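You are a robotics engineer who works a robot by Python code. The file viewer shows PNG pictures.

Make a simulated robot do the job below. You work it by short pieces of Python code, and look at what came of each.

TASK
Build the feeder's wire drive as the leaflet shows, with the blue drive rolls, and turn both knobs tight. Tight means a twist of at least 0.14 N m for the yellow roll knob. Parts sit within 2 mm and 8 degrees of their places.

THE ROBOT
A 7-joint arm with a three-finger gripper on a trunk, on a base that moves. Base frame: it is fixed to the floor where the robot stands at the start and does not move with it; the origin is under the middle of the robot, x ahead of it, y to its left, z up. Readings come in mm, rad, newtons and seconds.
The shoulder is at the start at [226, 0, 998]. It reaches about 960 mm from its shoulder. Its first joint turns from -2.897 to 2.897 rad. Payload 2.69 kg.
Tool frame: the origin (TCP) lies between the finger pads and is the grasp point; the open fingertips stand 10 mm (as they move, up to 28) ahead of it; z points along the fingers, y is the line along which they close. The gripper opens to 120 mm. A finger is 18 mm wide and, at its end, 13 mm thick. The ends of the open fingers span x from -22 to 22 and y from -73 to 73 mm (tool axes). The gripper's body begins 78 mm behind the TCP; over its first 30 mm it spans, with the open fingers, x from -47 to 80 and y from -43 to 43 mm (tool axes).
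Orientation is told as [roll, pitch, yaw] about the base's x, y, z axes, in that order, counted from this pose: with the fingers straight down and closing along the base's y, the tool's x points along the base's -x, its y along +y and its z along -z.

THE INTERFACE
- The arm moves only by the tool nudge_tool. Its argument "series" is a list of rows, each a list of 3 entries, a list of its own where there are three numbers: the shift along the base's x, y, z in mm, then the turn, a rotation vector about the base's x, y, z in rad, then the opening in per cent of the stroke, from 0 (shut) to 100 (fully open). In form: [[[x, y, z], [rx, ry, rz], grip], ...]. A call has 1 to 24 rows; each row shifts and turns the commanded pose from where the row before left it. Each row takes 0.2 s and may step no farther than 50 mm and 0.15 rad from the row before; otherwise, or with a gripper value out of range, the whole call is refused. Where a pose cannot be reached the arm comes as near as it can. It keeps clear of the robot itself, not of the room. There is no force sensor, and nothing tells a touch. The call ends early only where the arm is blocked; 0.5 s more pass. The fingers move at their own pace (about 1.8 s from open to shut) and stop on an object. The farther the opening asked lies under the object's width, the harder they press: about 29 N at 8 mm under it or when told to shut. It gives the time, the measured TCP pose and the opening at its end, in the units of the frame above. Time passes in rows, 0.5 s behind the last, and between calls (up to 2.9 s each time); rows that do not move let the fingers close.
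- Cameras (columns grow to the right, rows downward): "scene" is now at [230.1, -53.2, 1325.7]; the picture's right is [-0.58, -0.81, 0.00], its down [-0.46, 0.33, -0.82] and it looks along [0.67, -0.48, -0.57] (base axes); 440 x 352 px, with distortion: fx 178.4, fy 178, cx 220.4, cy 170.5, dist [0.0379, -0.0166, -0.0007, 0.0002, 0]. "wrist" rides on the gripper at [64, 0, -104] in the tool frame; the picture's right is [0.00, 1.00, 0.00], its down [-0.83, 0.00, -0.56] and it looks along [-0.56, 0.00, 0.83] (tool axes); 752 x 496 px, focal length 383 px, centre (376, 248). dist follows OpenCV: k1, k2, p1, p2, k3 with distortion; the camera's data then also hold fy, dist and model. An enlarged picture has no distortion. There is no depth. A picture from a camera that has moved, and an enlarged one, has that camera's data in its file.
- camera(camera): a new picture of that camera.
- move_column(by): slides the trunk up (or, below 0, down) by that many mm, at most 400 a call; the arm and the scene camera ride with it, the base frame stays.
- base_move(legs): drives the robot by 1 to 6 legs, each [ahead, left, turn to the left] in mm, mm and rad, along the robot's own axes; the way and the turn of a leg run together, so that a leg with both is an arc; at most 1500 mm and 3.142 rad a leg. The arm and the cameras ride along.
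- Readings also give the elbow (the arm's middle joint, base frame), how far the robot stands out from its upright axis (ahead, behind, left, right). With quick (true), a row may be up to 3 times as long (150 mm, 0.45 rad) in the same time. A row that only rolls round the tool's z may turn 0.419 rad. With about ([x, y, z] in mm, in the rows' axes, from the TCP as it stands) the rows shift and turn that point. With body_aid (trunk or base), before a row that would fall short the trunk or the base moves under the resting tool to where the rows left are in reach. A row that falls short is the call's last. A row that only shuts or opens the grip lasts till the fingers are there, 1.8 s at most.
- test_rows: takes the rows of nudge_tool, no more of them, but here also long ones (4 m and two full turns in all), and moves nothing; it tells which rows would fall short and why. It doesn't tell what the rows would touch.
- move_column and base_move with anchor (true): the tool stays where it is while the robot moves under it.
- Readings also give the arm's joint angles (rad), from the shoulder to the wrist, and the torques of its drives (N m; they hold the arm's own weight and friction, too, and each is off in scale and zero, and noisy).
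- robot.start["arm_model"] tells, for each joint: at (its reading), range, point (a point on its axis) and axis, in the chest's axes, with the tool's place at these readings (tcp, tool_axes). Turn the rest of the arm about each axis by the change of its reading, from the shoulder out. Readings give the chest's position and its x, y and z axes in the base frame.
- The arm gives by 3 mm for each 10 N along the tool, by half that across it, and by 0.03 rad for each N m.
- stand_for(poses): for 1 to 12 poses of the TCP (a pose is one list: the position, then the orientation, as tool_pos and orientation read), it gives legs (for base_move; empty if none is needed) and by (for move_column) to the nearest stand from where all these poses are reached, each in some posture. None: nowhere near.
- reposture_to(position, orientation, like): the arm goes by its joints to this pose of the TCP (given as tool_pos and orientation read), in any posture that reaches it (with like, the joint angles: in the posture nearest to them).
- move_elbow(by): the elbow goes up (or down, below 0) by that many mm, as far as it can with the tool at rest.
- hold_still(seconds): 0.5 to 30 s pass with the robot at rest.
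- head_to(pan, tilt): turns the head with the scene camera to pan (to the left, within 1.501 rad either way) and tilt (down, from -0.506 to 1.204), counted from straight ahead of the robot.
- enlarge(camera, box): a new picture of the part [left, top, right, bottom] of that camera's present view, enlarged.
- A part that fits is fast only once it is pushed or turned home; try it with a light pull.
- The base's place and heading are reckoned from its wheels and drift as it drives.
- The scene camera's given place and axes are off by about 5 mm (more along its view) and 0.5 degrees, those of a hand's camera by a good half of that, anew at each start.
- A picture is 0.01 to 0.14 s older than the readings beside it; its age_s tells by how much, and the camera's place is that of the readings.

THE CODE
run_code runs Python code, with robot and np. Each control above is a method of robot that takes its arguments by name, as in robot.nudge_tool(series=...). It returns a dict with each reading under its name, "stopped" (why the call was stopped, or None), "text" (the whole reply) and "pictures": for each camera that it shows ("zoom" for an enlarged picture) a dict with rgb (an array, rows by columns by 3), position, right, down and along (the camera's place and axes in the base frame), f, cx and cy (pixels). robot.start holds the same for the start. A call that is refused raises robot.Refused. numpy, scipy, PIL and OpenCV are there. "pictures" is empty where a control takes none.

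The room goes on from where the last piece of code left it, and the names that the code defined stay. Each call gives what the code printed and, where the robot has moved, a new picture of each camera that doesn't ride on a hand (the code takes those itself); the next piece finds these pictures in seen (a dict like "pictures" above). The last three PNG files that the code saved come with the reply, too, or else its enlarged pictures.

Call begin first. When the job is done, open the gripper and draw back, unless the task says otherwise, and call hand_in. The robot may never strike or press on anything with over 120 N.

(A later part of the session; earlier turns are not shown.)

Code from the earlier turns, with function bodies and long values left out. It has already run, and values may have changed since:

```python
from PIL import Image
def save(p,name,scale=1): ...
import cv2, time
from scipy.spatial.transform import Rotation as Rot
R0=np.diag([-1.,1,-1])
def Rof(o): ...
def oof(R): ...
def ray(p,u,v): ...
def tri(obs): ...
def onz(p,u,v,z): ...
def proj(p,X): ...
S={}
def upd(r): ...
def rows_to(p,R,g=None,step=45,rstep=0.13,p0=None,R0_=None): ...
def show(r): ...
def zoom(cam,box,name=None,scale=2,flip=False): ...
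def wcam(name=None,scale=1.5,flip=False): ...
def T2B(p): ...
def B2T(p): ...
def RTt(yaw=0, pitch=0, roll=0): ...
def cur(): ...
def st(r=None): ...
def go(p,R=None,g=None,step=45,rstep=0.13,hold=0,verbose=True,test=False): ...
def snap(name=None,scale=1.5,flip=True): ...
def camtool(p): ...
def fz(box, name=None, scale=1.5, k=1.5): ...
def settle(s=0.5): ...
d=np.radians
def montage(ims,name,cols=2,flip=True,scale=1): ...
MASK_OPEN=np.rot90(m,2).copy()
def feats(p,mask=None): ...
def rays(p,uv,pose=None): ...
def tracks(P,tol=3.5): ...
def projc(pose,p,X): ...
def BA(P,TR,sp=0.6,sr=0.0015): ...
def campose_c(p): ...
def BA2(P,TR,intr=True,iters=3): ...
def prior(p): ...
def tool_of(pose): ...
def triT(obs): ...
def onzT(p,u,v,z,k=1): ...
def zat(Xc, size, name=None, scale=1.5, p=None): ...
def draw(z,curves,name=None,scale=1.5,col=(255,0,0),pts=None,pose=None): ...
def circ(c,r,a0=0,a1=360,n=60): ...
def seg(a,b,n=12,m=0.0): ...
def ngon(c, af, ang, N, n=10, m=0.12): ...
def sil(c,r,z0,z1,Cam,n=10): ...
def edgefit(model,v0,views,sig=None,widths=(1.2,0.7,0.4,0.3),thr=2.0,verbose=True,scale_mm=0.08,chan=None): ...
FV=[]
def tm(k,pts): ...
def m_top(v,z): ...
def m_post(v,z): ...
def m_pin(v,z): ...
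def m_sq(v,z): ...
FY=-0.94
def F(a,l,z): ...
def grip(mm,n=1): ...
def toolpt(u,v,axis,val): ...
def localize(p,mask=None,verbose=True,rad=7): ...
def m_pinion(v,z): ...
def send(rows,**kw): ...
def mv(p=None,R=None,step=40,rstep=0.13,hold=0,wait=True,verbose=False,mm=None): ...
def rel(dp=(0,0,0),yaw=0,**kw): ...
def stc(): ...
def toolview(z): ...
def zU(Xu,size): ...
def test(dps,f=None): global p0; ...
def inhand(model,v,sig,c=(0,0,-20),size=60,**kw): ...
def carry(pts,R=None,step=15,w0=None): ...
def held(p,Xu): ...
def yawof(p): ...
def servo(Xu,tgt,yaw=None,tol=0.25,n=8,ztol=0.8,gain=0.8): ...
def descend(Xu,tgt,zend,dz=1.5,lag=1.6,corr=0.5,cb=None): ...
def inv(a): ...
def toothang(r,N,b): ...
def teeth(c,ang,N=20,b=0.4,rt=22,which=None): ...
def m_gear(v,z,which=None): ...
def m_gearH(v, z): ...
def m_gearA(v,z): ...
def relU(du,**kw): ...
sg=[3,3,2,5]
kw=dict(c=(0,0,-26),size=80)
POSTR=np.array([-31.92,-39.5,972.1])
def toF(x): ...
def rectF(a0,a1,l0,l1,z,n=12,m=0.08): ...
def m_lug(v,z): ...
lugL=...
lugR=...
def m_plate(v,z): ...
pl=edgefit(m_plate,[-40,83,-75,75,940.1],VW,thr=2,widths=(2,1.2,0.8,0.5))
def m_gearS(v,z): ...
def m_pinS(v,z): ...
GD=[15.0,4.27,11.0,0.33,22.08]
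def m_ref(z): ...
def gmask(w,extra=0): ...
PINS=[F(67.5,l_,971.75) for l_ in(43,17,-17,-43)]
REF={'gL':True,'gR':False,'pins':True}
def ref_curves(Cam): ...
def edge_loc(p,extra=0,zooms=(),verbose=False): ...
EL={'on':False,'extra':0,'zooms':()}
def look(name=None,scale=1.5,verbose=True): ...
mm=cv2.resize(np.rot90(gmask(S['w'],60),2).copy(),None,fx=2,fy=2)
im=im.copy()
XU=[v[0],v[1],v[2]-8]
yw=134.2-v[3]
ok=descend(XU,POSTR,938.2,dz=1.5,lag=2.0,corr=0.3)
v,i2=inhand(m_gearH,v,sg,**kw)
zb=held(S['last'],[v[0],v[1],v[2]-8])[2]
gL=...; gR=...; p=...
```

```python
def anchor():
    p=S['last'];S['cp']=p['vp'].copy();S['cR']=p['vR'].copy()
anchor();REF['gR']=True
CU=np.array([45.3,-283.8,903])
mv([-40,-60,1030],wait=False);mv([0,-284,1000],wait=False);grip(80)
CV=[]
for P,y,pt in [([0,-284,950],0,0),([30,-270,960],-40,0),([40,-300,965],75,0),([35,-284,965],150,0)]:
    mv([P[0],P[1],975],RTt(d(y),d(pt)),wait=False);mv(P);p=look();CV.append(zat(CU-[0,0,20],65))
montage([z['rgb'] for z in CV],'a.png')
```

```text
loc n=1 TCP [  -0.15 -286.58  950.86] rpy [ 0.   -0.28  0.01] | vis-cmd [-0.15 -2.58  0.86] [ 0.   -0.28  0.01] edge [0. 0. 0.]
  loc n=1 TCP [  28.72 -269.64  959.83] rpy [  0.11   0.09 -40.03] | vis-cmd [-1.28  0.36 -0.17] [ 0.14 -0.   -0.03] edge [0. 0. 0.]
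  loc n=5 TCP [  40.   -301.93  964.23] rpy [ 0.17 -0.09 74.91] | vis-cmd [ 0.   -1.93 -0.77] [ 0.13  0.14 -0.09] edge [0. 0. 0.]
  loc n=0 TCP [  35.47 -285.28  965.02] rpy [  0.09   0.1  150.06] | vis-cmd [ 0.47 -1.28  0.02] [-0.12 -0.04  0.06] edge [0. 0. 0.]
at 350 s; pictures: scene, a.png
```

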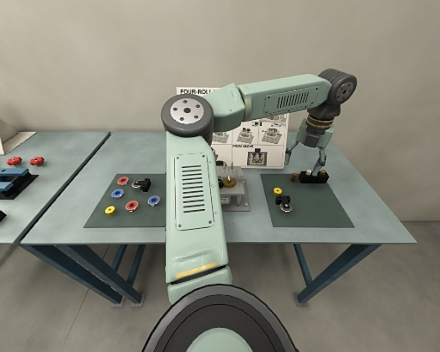

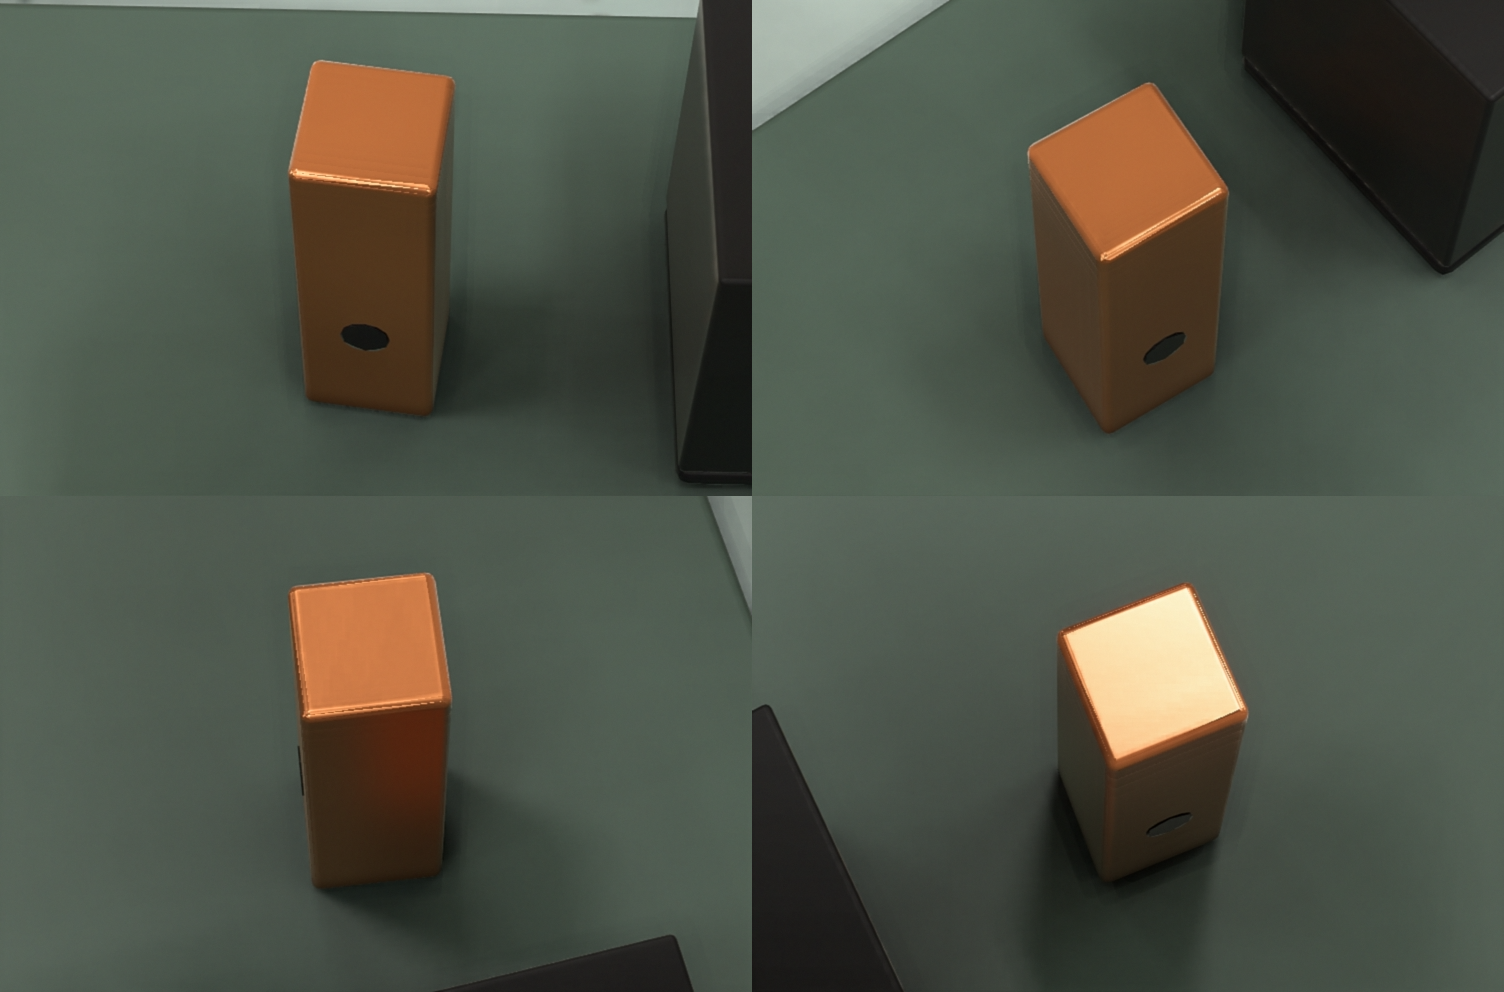

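```python
def boxcurves(c,sx,sy,hh,ang,Cam,rr=0.25,bottom=True,n=12):
    # c: centre of top face
    Rz=Rot.from_euler('z',d(ang)).as_matrix();c=np.array(c);cam=Rz.T@(Cam-c)
    X=lambda x,y,z:c+Rz@np.array([x,y,z])
    hx,hy=sx/2,sy/2;out=[]
    vis={(1,0):cam[0]>hx,(-1,0):cam[0]<-hx,(0,1):cam[1]>hy,(0,-1):cam[1]<-hy}
    for (nx,ny),vv in vis.items():
        zz=(-hh+rr) if vv else -rr
        if vv and not bottom: continue
        if nx: out.append(seg(X(nx*(hx-rr),-hy,zz),X(nx*(hx-rr),hy,zz),n,0.12))
        else: out.append(seg(X(-hx,ny*(hy-rr),zz),X(hx,ny*(hy-rr),zz),n,0.12))
    for s1 in(1,-1):
        for s2 in(1,-1):
            if vis[(s1,0)]!=vis[(0,s2)]: out.append(seg(X(s1*(hx-rr*.5),s2*(hy-rr*.5),0),X(s1*(hx-rr*.5),s2*(hy-rr*.5),-hh),n+6,0.06))
    return out
ims=[];CUF=[]
for z,c in zip(CV,[(372,125),(1128-752,170),(370,643-496),(1153-752,672-496)]):
    c0=onzT(z,*c,902.7)
    def mb(v,z,ref=np.r_[c0,-8]): return boxcurves(v[:3],v[4],v[5],v[6],v[3],z['pose'][0])
    try:
        v=edgefit(mb,[*c0,-8,12,12,40],[z],sig=[2,2,.01,5,1,1,2],thr=1,widths=(0.8,0.5,0.3));CUF.append(v);ims.append(draw(z,mb(v,z),None,1))
    except Exception as ex: print(ex)
montage(ims,'a.png',flip=False)
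z=FV[3][3];print('socket',[toF(onzT(z,u-752,w-496,946.1)).round(2) for u,w in [(1031,640),(1248,643),(1021,853),(1249,856),(1054,745),(1222,745),(1100,657),(1100,831)]])
```

```text
fit [  45.23 -283.77  902.7    -8.34   11.15   12.17   40.54] inl 81/84 med 0.024 sd [0.17 0.03 0.01 0.62 0.33 0.07 0.64]
  fit [  43.85 -282.6   902.7    -8.46   11.66   11.97   39.69] inl 84/84 med 0.018 sd [0.06 0.05 0.01 0.62 0.11 0.07 0.33]
  fit [  44.98 -283.37  902.7    -8.95   12.15   11.     40.22] inl 74/84 med 0.049 sd [0.07 0.21 0.01 0.64 0.08 0.42 1.14]
  fit [  46.1  -282.75  902.7    -8.26   11.5    11.83   39.11] inl 80/84 med 0.024 sd [0.07 0.07 0.01 0.65 0.14 0.09 0.64]
socket [array([ 26.82,   8.44, 946.1 ]), array([ 26.86,  -8.34, 946.1 ]), array([ 10.32,   8.4 , 946.1 ]), array([ 10.38,  -8.32, 946.1 ]), array([ 18.5 ,   6.32, 946.1 ]), array([ 18.72,  -6.33, 946.1 ]), array([ 25.53,   3.07, 946.1 ]), array([ 12.04,   2.66, 946.1 ])]
at 350 s; pictures: a.png
```

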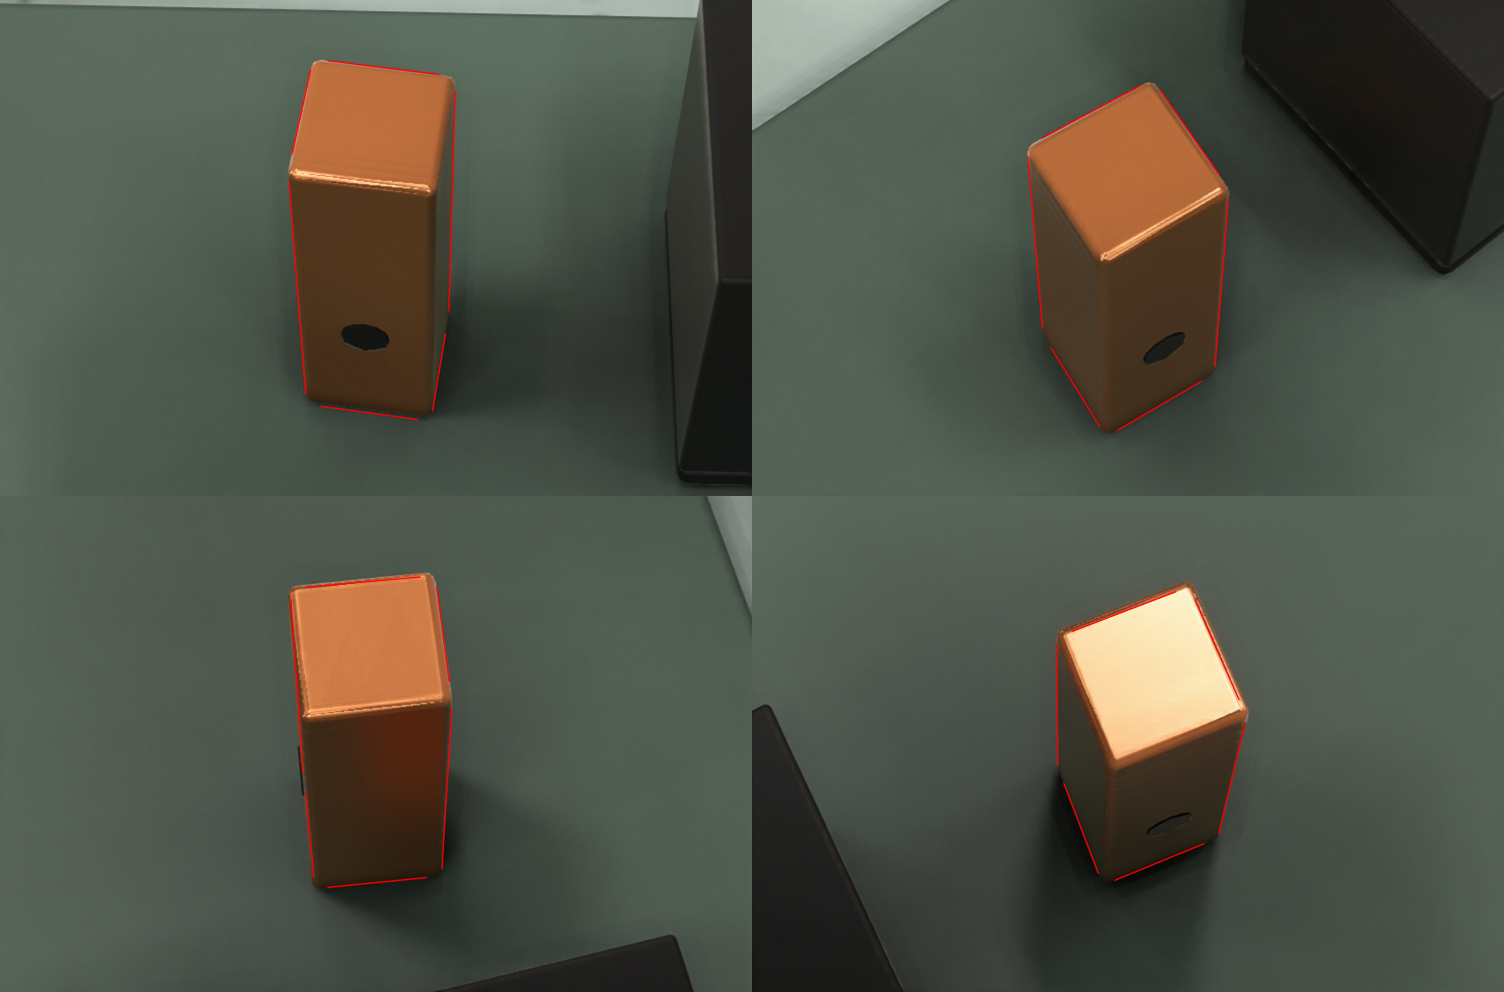

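```python
CU=np.array([45.1,-283.1,902.7])
def m_cu(v,z):
    c=np.array(v[:3]);Rz=Rot.from_euler('z',d(v[3])).as_matrix();X=lambda x,y,zz:c+Rz@np.array([x,y,zz])
    return [seg(X(5.75,-6,-.25),X(5.75,6,-.25),12,.15),seg(X(-5.75,-6,-39.75),X(-5.75,6,-39.75),12,.15)]+[seg(X(-6,s*5.85,-.4),X(6,s*5.85,-.4),10,.1) for s in(1,-1)]+[seg(X(-5.5,s*5.95,-1),X(-5.5,s*5.95,-39),24,.03) for s in(1,-1)]
mv([40,-284,970],RTt(d(81.6)),wait=False,mm=28);mv([CU[0],CU[1]+1,938],step=15,verbose=True)
p=look();z=zat(CU-[0,0,15],70);v=edgefit(m_cu,[*CU,81.6],[z],sig=[3,3,.3,2],thr=1,widths=(1.5,1,0.5,0.3))
i1=draw(z,m_cu(v,z),None,1);e=v[:3]-held(p,[0,-0.5,-11]);print(e)
rel(e,step=6,verbose=True)
sgc=[3,3,.5,3];kwc=dict(c=(0,0,-27),size=65)
u0=R0@look(verbose=False)['vR'].T@(v[:3]-S['last']['vp']);print(u0)
v,i2=inhand(m_cu,[*u0,0],sgc,**kwc)
montage([i1,i2],'a.png',flip=False)
```

```text
t=353.5 cmd [  45.1 -282.1  938. ] [ 0.   0.  81.6] read-cmd [ 1.9 -1.3  0.1] [ 0.2 -0.1  0.2] w 27.6 q6,7 [1.676, 0.41] tq7 0.01
  loc n=0 TCP [  45.6  -283.33  938.25] rpy [ 0.   -0.16 81.71] | vis-cmd [ 0.5  -1.23  0.25] [ 0.16 -0.02  0.11] edge [0. 0. 0.]
  fit [  45.64 -282.76  902.7    82.12] inl 62/92 med 0.102 sd [0.06 0.16 0.28 0.74]
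[ -0.459   0.609 -24.557]
t=355.4 cmd [  44.64 -281.49  913.44] [ 0.   0.  81.6] read-cmd [ 1.6 -1.3 -0. ] [ 0.2 -0.1  0.2] w 27.6 q6,7 [1.642, 0.401] tq7 0.05
[ -0.052  -0.543 -10.319]
  fit [-0.78  0.14 -9.98 -0.28] inl 73/92 med 0.025 sd [0.2  0.05 0.34 0.6 ]
at 355 s; pictures: scene, a.png
```

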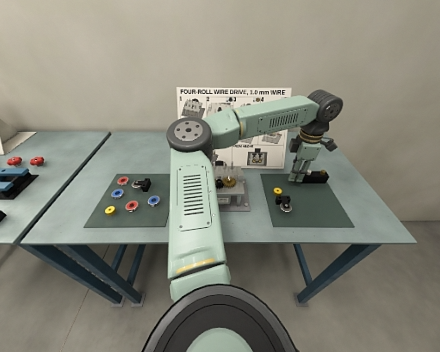

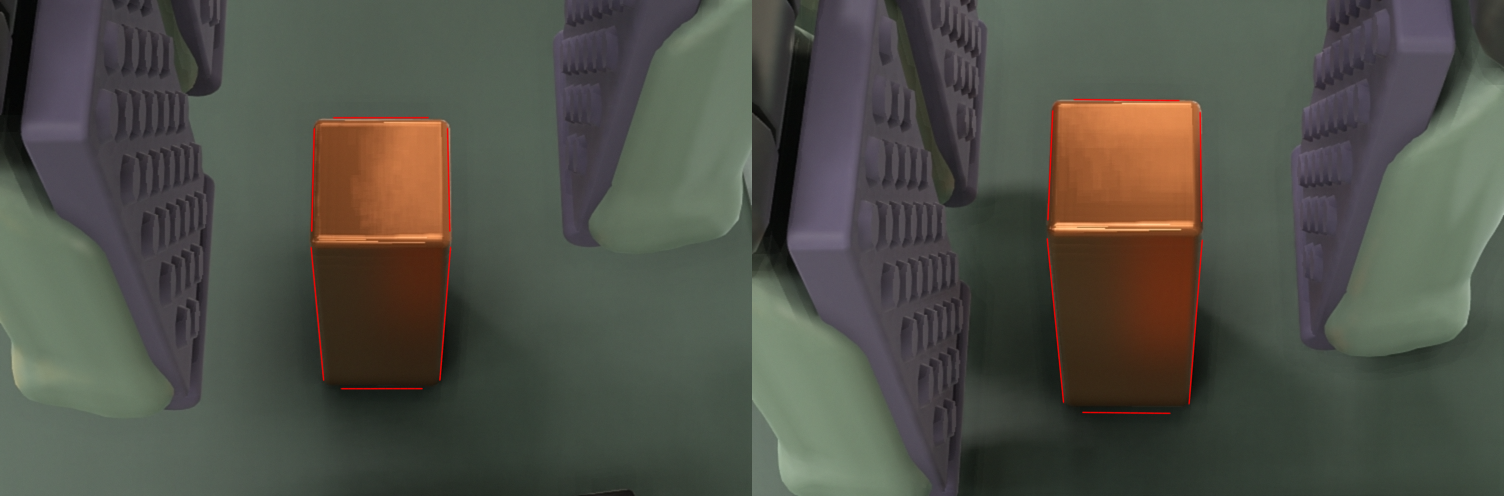

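```python
relU([-0.8,0.6,0.3]);v,i1=inhand(m_cu,[0,-0.5,-10.4,0],sgc,**kwc)
grip(16);grip(9);settle();stc();grip(4);settle();stc()
v,i2=inhand(m_cu,v,sgc,**kwc)
rel([0,0,5],step=1.5,verbose=True);v,i3=inhand(m_cu,v,sgc,**kwc)
settle(2);rel([0,0,10],step=5,verbose=True);v,i4=inhand(m_cu,v,sgc,**kwc)
montage([i1,i2,i3,i4],'a.png',flip=False)
```

```text
fit [  0.42  -0.73 -10.22  -1.05] inl 71/92 med 0.034 sd [0.21 0.05 0.36 0.62]
t=358.2 cmd [  43.93 -282.19  913.74] [ 0.   0.  81.6] read-cmd [-0.3 -1.6 -0.3] [ 0.2 -0.1  0.2] w 12.0 q6,7 [1.642, 0.398] tq7 0.05
t=359.3 cmd [  43.93 -282.19  913.74] [ 0.   0.  81.6] read-cmd [-0.3 -1.6 -0.3] [ 0.2 -0.1  0.2] w 12.0 q6,7 [1.642, 0.398] tq7 0.08
  fit [  1.07  -0.34 -10.62   3.06] inl 54/92 med 0.125 sd [0.18 0.06 0.39 0.75]
t=360.9 cmd [  43.93 -282.19  918.74] [ 0.   0.  81.6] read-cmd [ 0.9 -1.5  0.7] [ 0.2 -0.1  0.2] w 12.0 q6,7 [1.649, 0.401] tq7 0.0
  fit [  1.09  -0.3  -10.97   3.52] inl 63/92 med 0.093 sd [0.18 0.05 0.36 0.59]
t=364.1 cmd [  43.93 -282.19  928.74] [ 0.   0.  81.6] read-cmd [ 1.2 -1.6  0.4] [ 0.2 -0.1  0.2] w 12.0 q6,7 [1.662, 0.407] tq7 0.03
  fit [  1.22  -0.27 -11.39   3.28] inl 55/92 med 0.094 sd [0.18 0.05 0.35 0.57]
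at 364 s; pictures: scene, a.png
```

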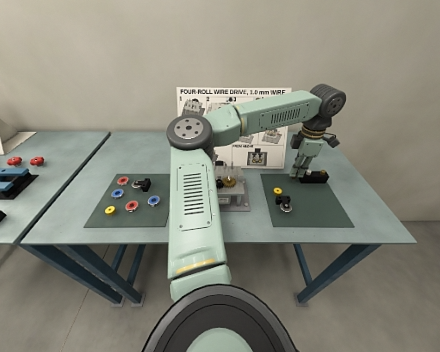

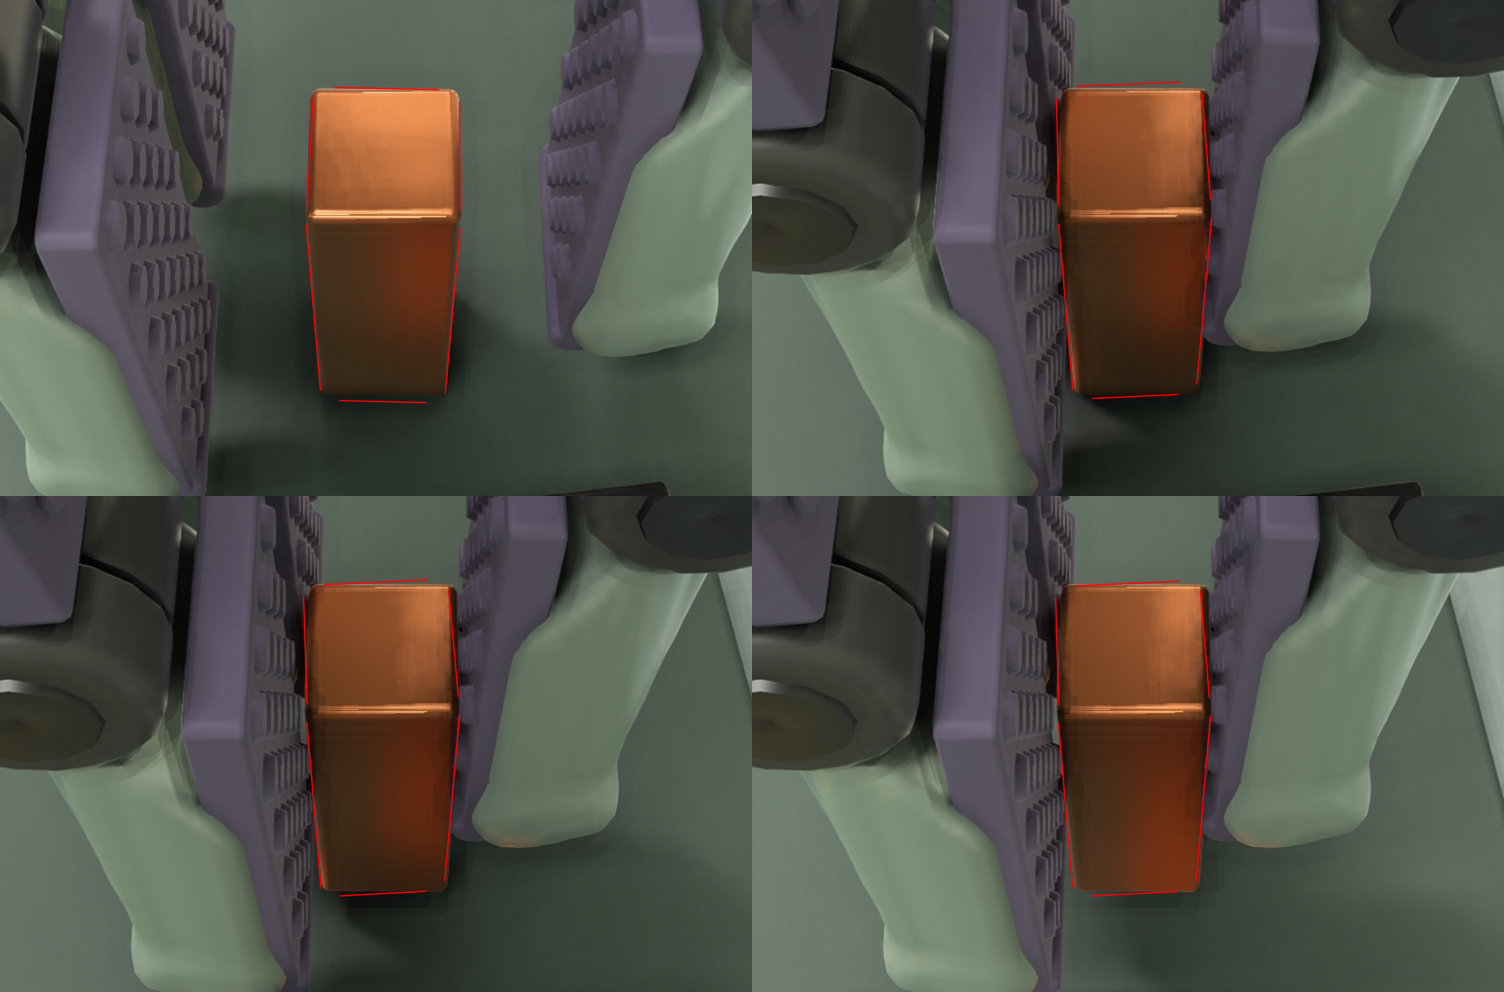

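```python
SOCK=F(18.57,0,946.3)
c=S['cp'].copy()
carry([[c[0],c[1],980],[20,-250,1040]])
carry([[SOCK[0],-120,1040],[SOCK[0],SOCK[1],1040]],RTt(d(FY)));carry([[SOCK[0],SOCK[1],1006]],step=8);stc()
p=look()
def m_cu(v,z):
    c=np.array(v[:3]);Rz=Rot.from_euler('z',d(v[3])).as_matrix();X=lambda x,y,zz:c+Rz@np.array([x,y,zz]);rr=v[4]
    return [seg(X(6-rr,-6,-rr),X(6-rr,6,-rr),16,.15),seg(X(-6+rr,-6,-40+rr),X(-6+rr,6,-40+rr),16,.15)]+[seg(X(-6,s*5.9,-.4),X(6,s*5.9,-.4),8,.1) for s in(1,-1)]+[seg(X(-5.5,s*5.97,-1),X(-5.5,s*5.97,-39),24,.03) for s in(1,-1)]
chroma=lambda I:100*(I[...,0]-I[...,1])/(I[...,0]+I[...,1]+8)*3
z=zU((0,0,-32),58);v=edgefit(m_cu,[0.7,-0.6,-10.4,0,0.3],[z],sig=[3,3,.1,1,.3],thr=0.5,chan=chroma,widths=(0.8,0.5,0.3))
draw(z,m_cu(v,z),'a.png',1.5);save(z,'b.png',1.5)
```

```text
t=376.1 cmd [ -12.86   -9.75 1006.  ] [ 0.    0.   -0.94] read-cmd [ 0.8 -1.8 -0.7] [0.2 0.2 0.3] w 12.0 q6,7 [1.792, 2.122] tq7 0.04
  loc n=40 TCP [ -11.96  -11.27 1005.15] rpy [ 0.14  0.17 -0.54] | vis-cmd [ 0.9  -1.52 -0.85] [0.15 0.17 0.4 ] edge [0. 0. 0.]
  fit [  0.87  -0.61 -10.42   0.58   0.49] inl 75/96 med 0.039 sd [0.06 0.05 0.1  0.51 0.03]
at 376 s; pictures: scene, a.png, b.png
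```

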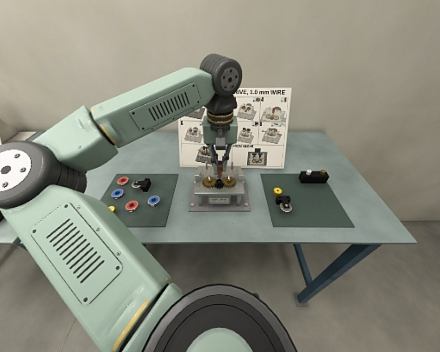

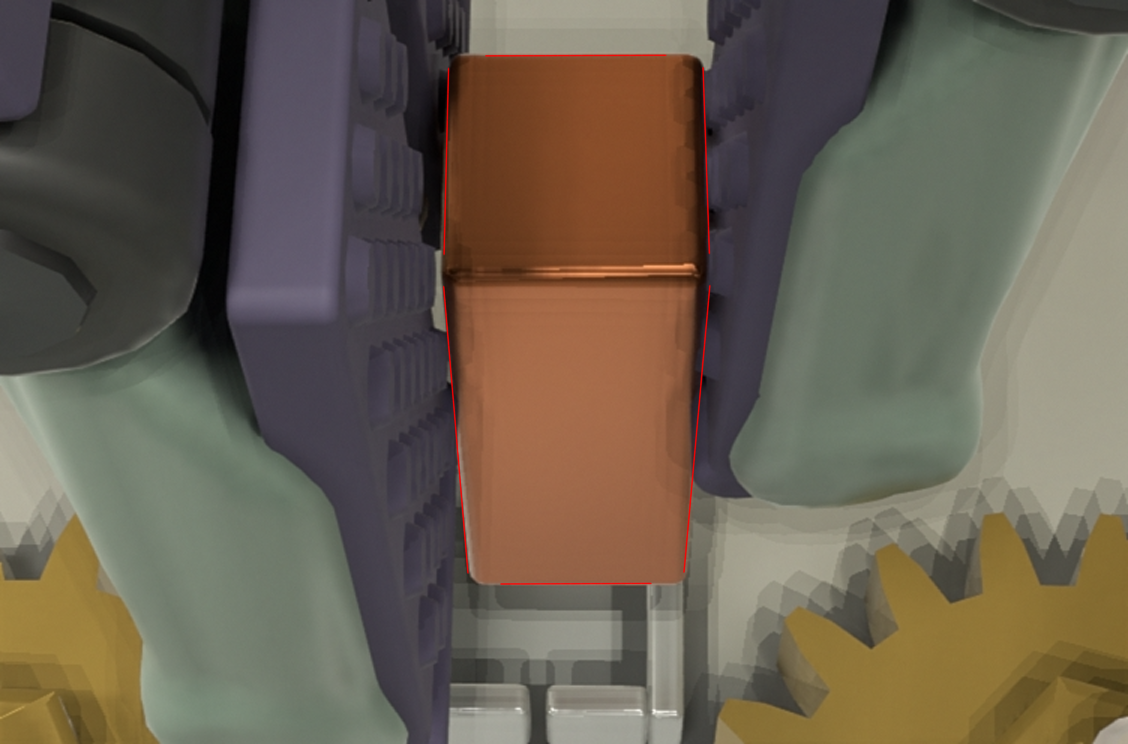

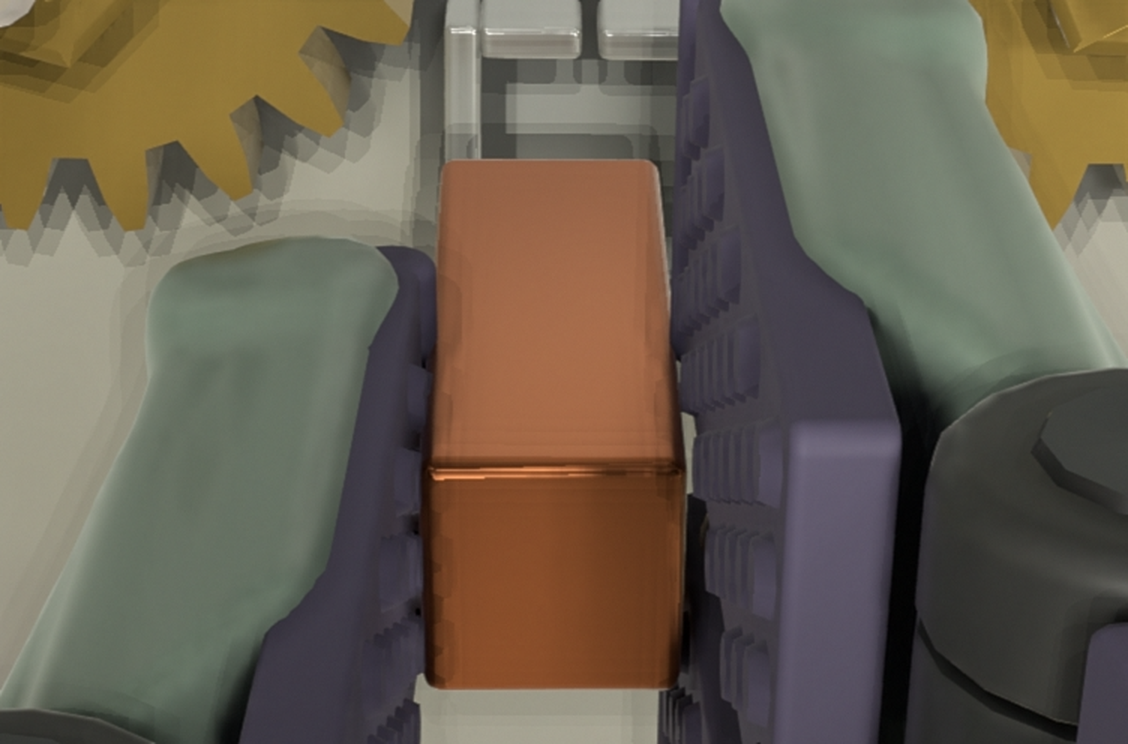

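```python
EL.update(on=True,extra=45,zooms=())
vc=v.copy();XU=[v[0]+0.1,v[1],v[2]-40];yw=FY-0.5
servo(XU,[SOCK[0],SOCK[1],947.8],yw,tol=0.25)
ok=descend(XU,SOCK,938,dz=1.2,lag=2.2,corr=0.4)
z=zU((0,0,-32),58);v=edgefit(m_cu,vc,[z],sig=[3,3,1,1,.01],thr=0.5,chan=chroma,widths=(0.8,0.5,0.3))
draw(z,m_cu(v,z),'a.png',1.2)
```

```text
servo 0 err [-1.82  2.01 -7.05] yaw err -0.89 n 37
   servo 1 err [-0.3  -1.   -0.27] yaw err 0.12 n 35
   servo 2 err [-0.3   0.   -0.11] yaw err 0.12 n 44
   servo 3 err [-0.32 -0.   -0.11] yaw err 0.12 n 48
   servo 4 err [0.69 1.02 0.04] yaw err 0.13 n 35
   servo 5 err [0.67 0.   0.24] yaw err 0.11 n 44
   servo 6 err [-0.36  0.03  0.42] yaw err 0.11 n 46
   servo 7 err [-0.38  0.05 -0.47] yaw err 0.11 n 42
   z 948.27 exy [-0.38  0.04] lag 0.00 rpy [ 0.25  0.12 -1.55] w 12.0 n 43 
   z 947.48 exy [ 0.08 -0.57] lag 0.41 rpy [ 0.21  0.21 -1.56] w 12.0 n 47 
   z 946.29 exy [0.1  0.44] lag 0.43 rpy [ 0.22  0.13 -1.56] w 12.0 n 43 
   z 945.11 exy [0.09 0.44] lag 0.44 rpy [ 0.21  0.15 -1.58] w 12.0 n 41 
   z 943.94 exy [ 0.07 -0.57] lag 0.47 rpy [ 0.21  0.08 -1.54] w 12.0 n 41 
   z 942.35 exy [ 0.06 -0.55] lag 0.08 rpy [ 0.21  0.18 -1.55] w 12.0 n 46 
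   z 941.17 exy [ 0.05 -0.55] lag 0.11 rpy [ 0.24  0.14 -1.57] w 12.0 n 52 
   z 940.01 exy [ 0.06 -0.55] lag 0.14 rpy [ 0.19  0.16 -1.56] w 12.0 n 46 
   z 938.88 exy [-0.02  0.1 ] lag 0.21 rpy [ 0.27  0.11 -1.55] w 12.0 n 51 
   z 938.88 exy [-0.02  0.1 ] lag 0.88 rpy [ 0.27  0.11 -1.54] w 12.0 n 58 
  fit [  1.54  -0.58 -11.53   0.76   0.49] inl 76/96 med 0.038 sd [0.16 0.04 0.32 0.48 0.01]
at 392 s; pictures: scene, a.png
```

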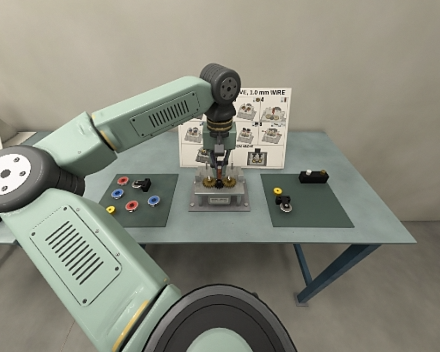

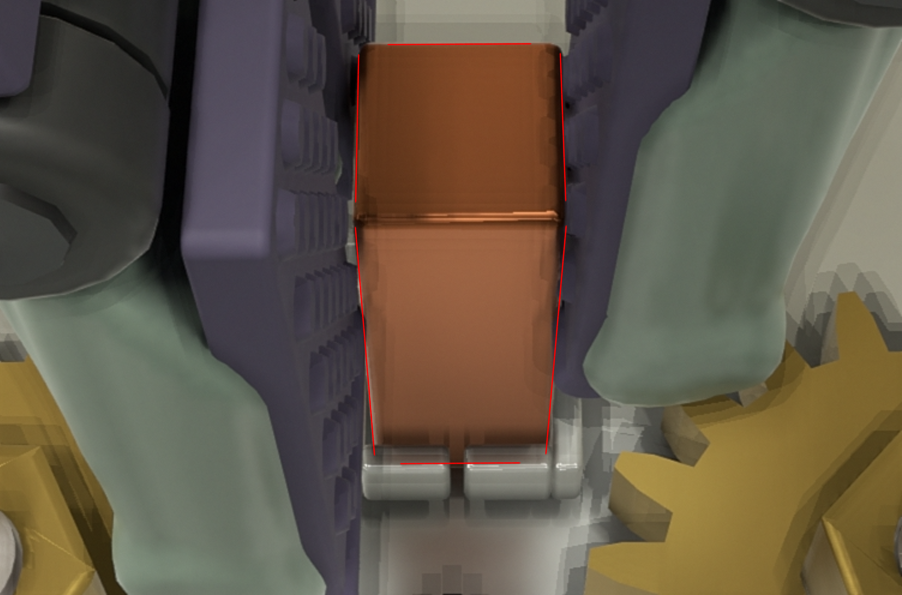

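```python
def topfit():
    z=zU((0,0,-32),58)
    def mt(v,z): 
        cs=m_cu([*v[:2],vc[2]+v[2],vc[3],0.49],z);return [cs[0]]+cs[2:4]
    vv=edgefit(mt,[vc[0],vc[1],0],[z],sig=[.01,1,3],thr=0.5,chan=chroma,widths=(1.5,0.8,0.5,0.3),verbose=False);return vv.round(2)
for i in range(4):
    rel([0,0,-1],step=1);p=look(verbose=False);print(held(p,XU).round(2),(p['vp']-S['cp']).round(2),topfit(),S['w'])
```

```text
[-12.85  -9.86 938.85] [ 0.81 -1.    1.43] [ 0.87 -0.54 -0.  ] 12.0
[-12.86  -9.86 938.82] [ 0.77 -1.01  2.4 ] [ 0.87 -0.56 -0.  ] 12.0
[-12.85  -9.89 938.81] [ 0.72 -1.08  3.39] [ 0.87 -0.54  0.  ] 12.0
[-12.85  -9.88 938.78] [ 0.69 -0.99  4.36] [ 0.87 -0.56  0.  ] 12.0
at 395 s; pictures: scene, 911_zoom.png, 915_zoom.png, 919_zoom.png
```

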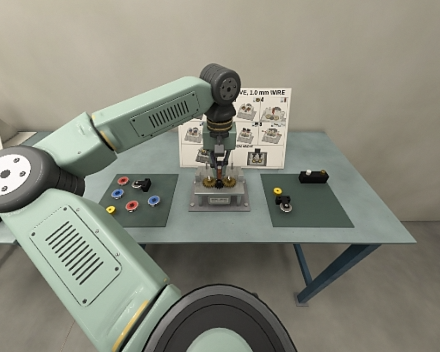

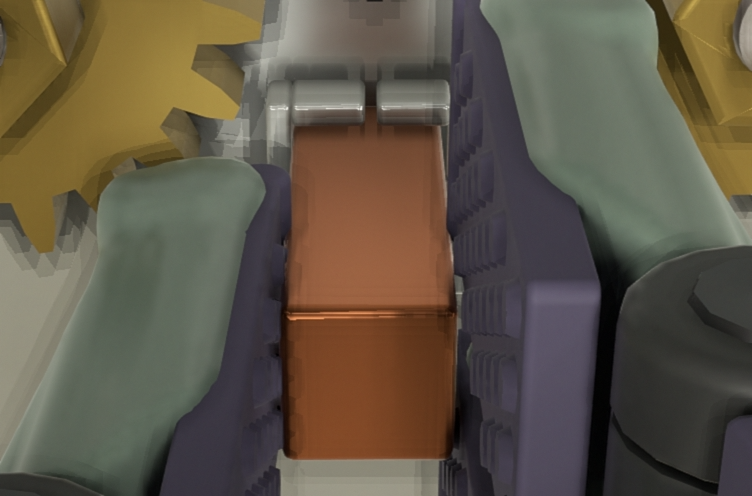

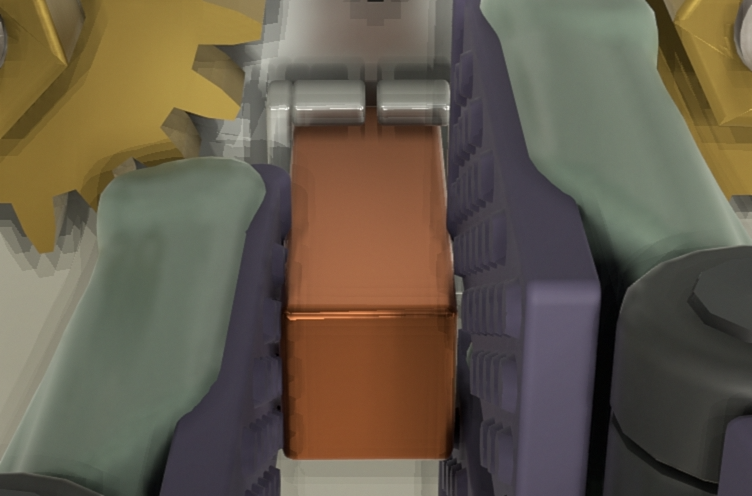

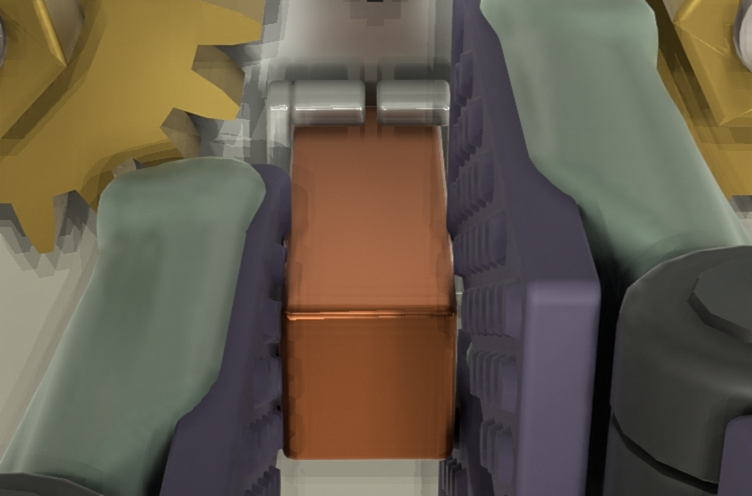

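```python
rel([0,0,4.8],step=1.5);grip(18);settle()
rel([0,0,35],step=8,wait=False);grip(80);EL.update(on=False,extra=0)
mv([-30,-25,1035],RTt(d(50)));p=look();anchor()
z=zat(SOCK+[0,0,14],75)
def m_cub(v,z): return boxcurves(v[:3],12,12,30,v[3],z['pose'][0],0.3,False)
cuS=edgefit(m_cub,[*SOCK[:2],979,FY],[z],sig=[.3,.3,2,3],thr=0.5,chan=chroma)
t=np.linspace(0,2*np.pi,30)
draw(z,m_cub(cuS,z)+[np.array([F(18.57+2.2*np.cos(a),-6,954+2.2*np.sin(a)) for a in t])],'a.png',1.2)
B1=np.array([-44.3,207.1,875.5]);B2=np.array([-11.2,336,875.5])
mv([-40,100,1035],RTt(d(20)),wait=False);mv([-44,207,990],wait=False)
RV=[]
for P,y in [([-40,207,950],20),([-60,200,945],40),([-11,336,950],40),([-20,325,945],70)]:
    mv(P,RTt(d(y)));p=look();RV.append(zat((B1 if P[1]<300 else B2)-[0,0,3],65))
montage([z['rgb'] for z in RV],'b.png')
```

```text
loc n=58 TCP [ -29.38  -25.46 1034.8 ] rpy [ 0.06  0.03 50.11] | vis-cmd [ 0.62 -0.46 -0.2 ] [0.02 0.06 0.11] edge [0. 0. 0.]
  fit [-12.89  -9.47 978.3   -1.69] inl 42/60 med 0.091 sd [0.18 0.22 0.49 0.9 ]
  loc n=6 TCP [-38.56 205.28 949.41] rpy [-0.23 -0.08 20.14] | vis-cmd [ 1.44 -1.72 -0.59] [-0.18 -0.16  0.14] edge [0. 0. 0.]
  loc n=0 TCP [-58.16 199.04 943.9 ] rpy [-0.17 -0.28 39.89] | vis-cmd [ 1.84 -0.96 -1.1 ] [ 0.05 -0.33 -0.11] edge [0. 0. 0.]
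  loc n=0 TCP [ -9.63 336.91 948.23] rpy [-0.07 -0.35 39.83] | vis-cmd [ 1.37  0.91 -1.77] [ 0.17 -0.31 -0.17] edge [0. 0. 0.]
  loc n=0 TCP [-19.11 324.92 943.58] rpy [-0.15 -0.18 69.9 ] | vis-cmd [ 0.89 -0.08 -1.42] [ 0.11 -0.2  -0.1 ] edge [0. 0. 0.]
at 412 s; pictures: scene, a.png, b.png
```

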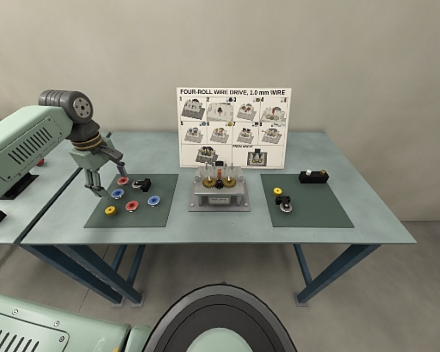

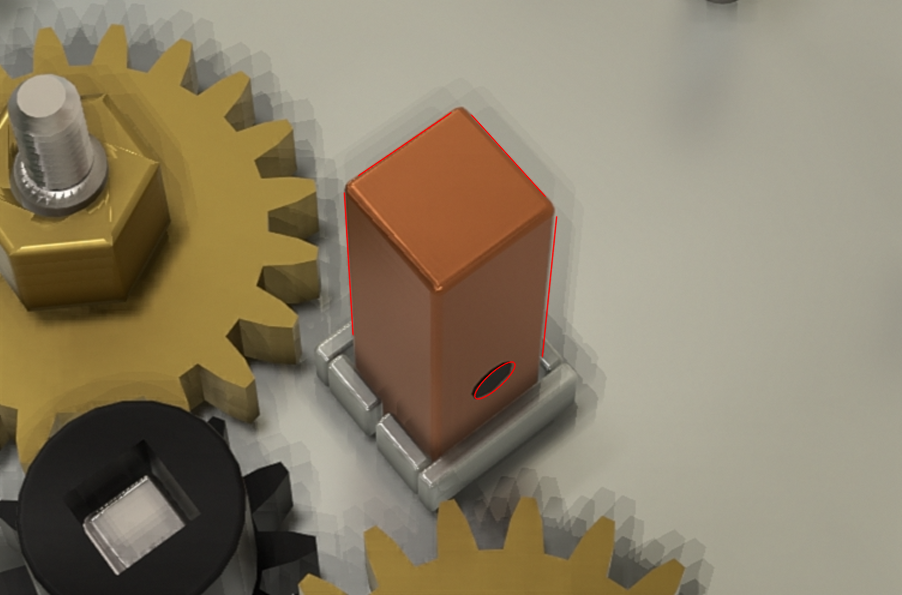

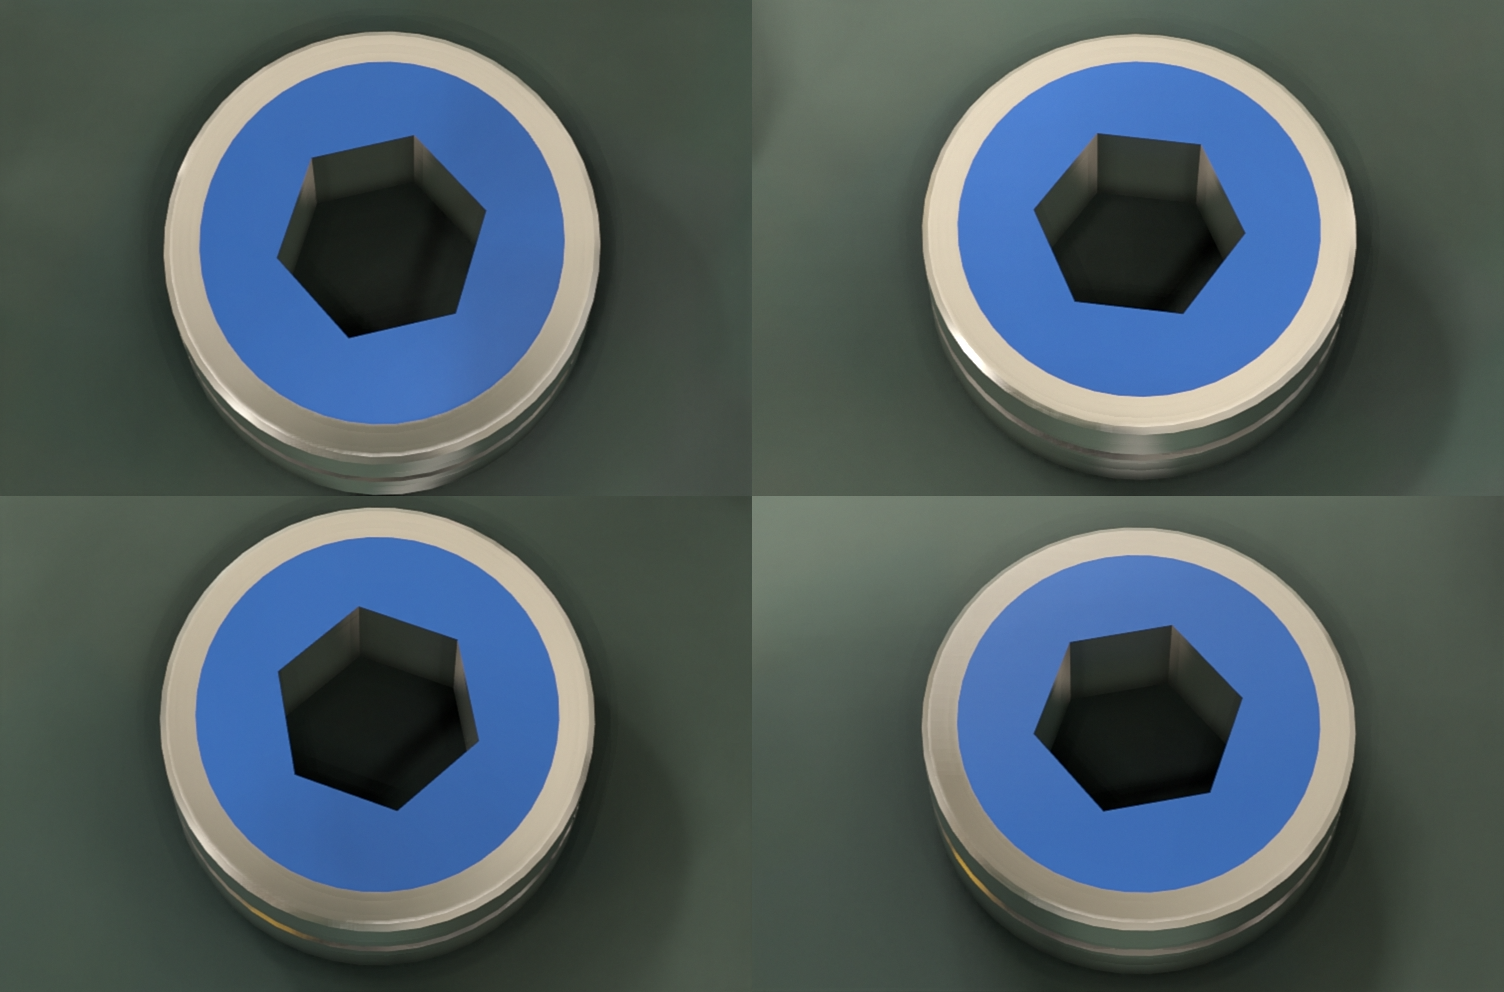

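```python
def m_roll0(v,z): return [circ(v[:3],v[4])]+ngon(v[:3],v[5],v[3],6)
RF_=[];ims=[]
for z,c,q in zip(RV,[(382,235),(1139-752,221),(378,706-496),(1138-752,716-496)],[(414,135),(1200-752,144),(457,639-496),(1172-752,625-496)]):
    c0=onzT(z,*c,874.7);t0=onzT(z,*q,874.7)-c0
    v=edgefit(m_roll0,[*c0,np.degrees(np.arctan2(t0[1],t0[0]))+30,15.5,15.8],[z],sig=[2,2,.01,5,1,1],thr=1,widths=(0.8,0.5,0.3));RF_.append(v)
    ims.append(draw(z,m_roll0(v,z)+[circ(v[:3]-[0,0,.3],18.5),circ(v[:3]-[0,0,11.7],18.5)]+ngon(v[:3]-[0,0,12],v[5],v[3],6),None,1))
montage(ims,'a.png',flip=False)
```

```text
fit [-43.62 206.75 874.7   33.43  15.62  15.91] inl 120/120 med 0.007 sd [0.03 0.03 0.01 0.67 0.03 0.05]
  fit [-42.54 207.35 874.7   33.41  15.6   15.89] inl 120/120 med 0.007 sd [0.03 0.03 0.01 0.69 0.03 0.05]
  fit [ -9.12 337.59 874.7   20.71  15.68  15.96] inl 120/120 med 0.008 sd [0.03 0.03 0.01 0.67 0.03 0.05]
  fit [ -9.8  337.27 874.7   80.71  15.59  15.87] inl 120/120 med 0.006 sd [0.03 0.03 0.01 0.69 0.03 0.05]
at 412 s; pictures: a.png
```

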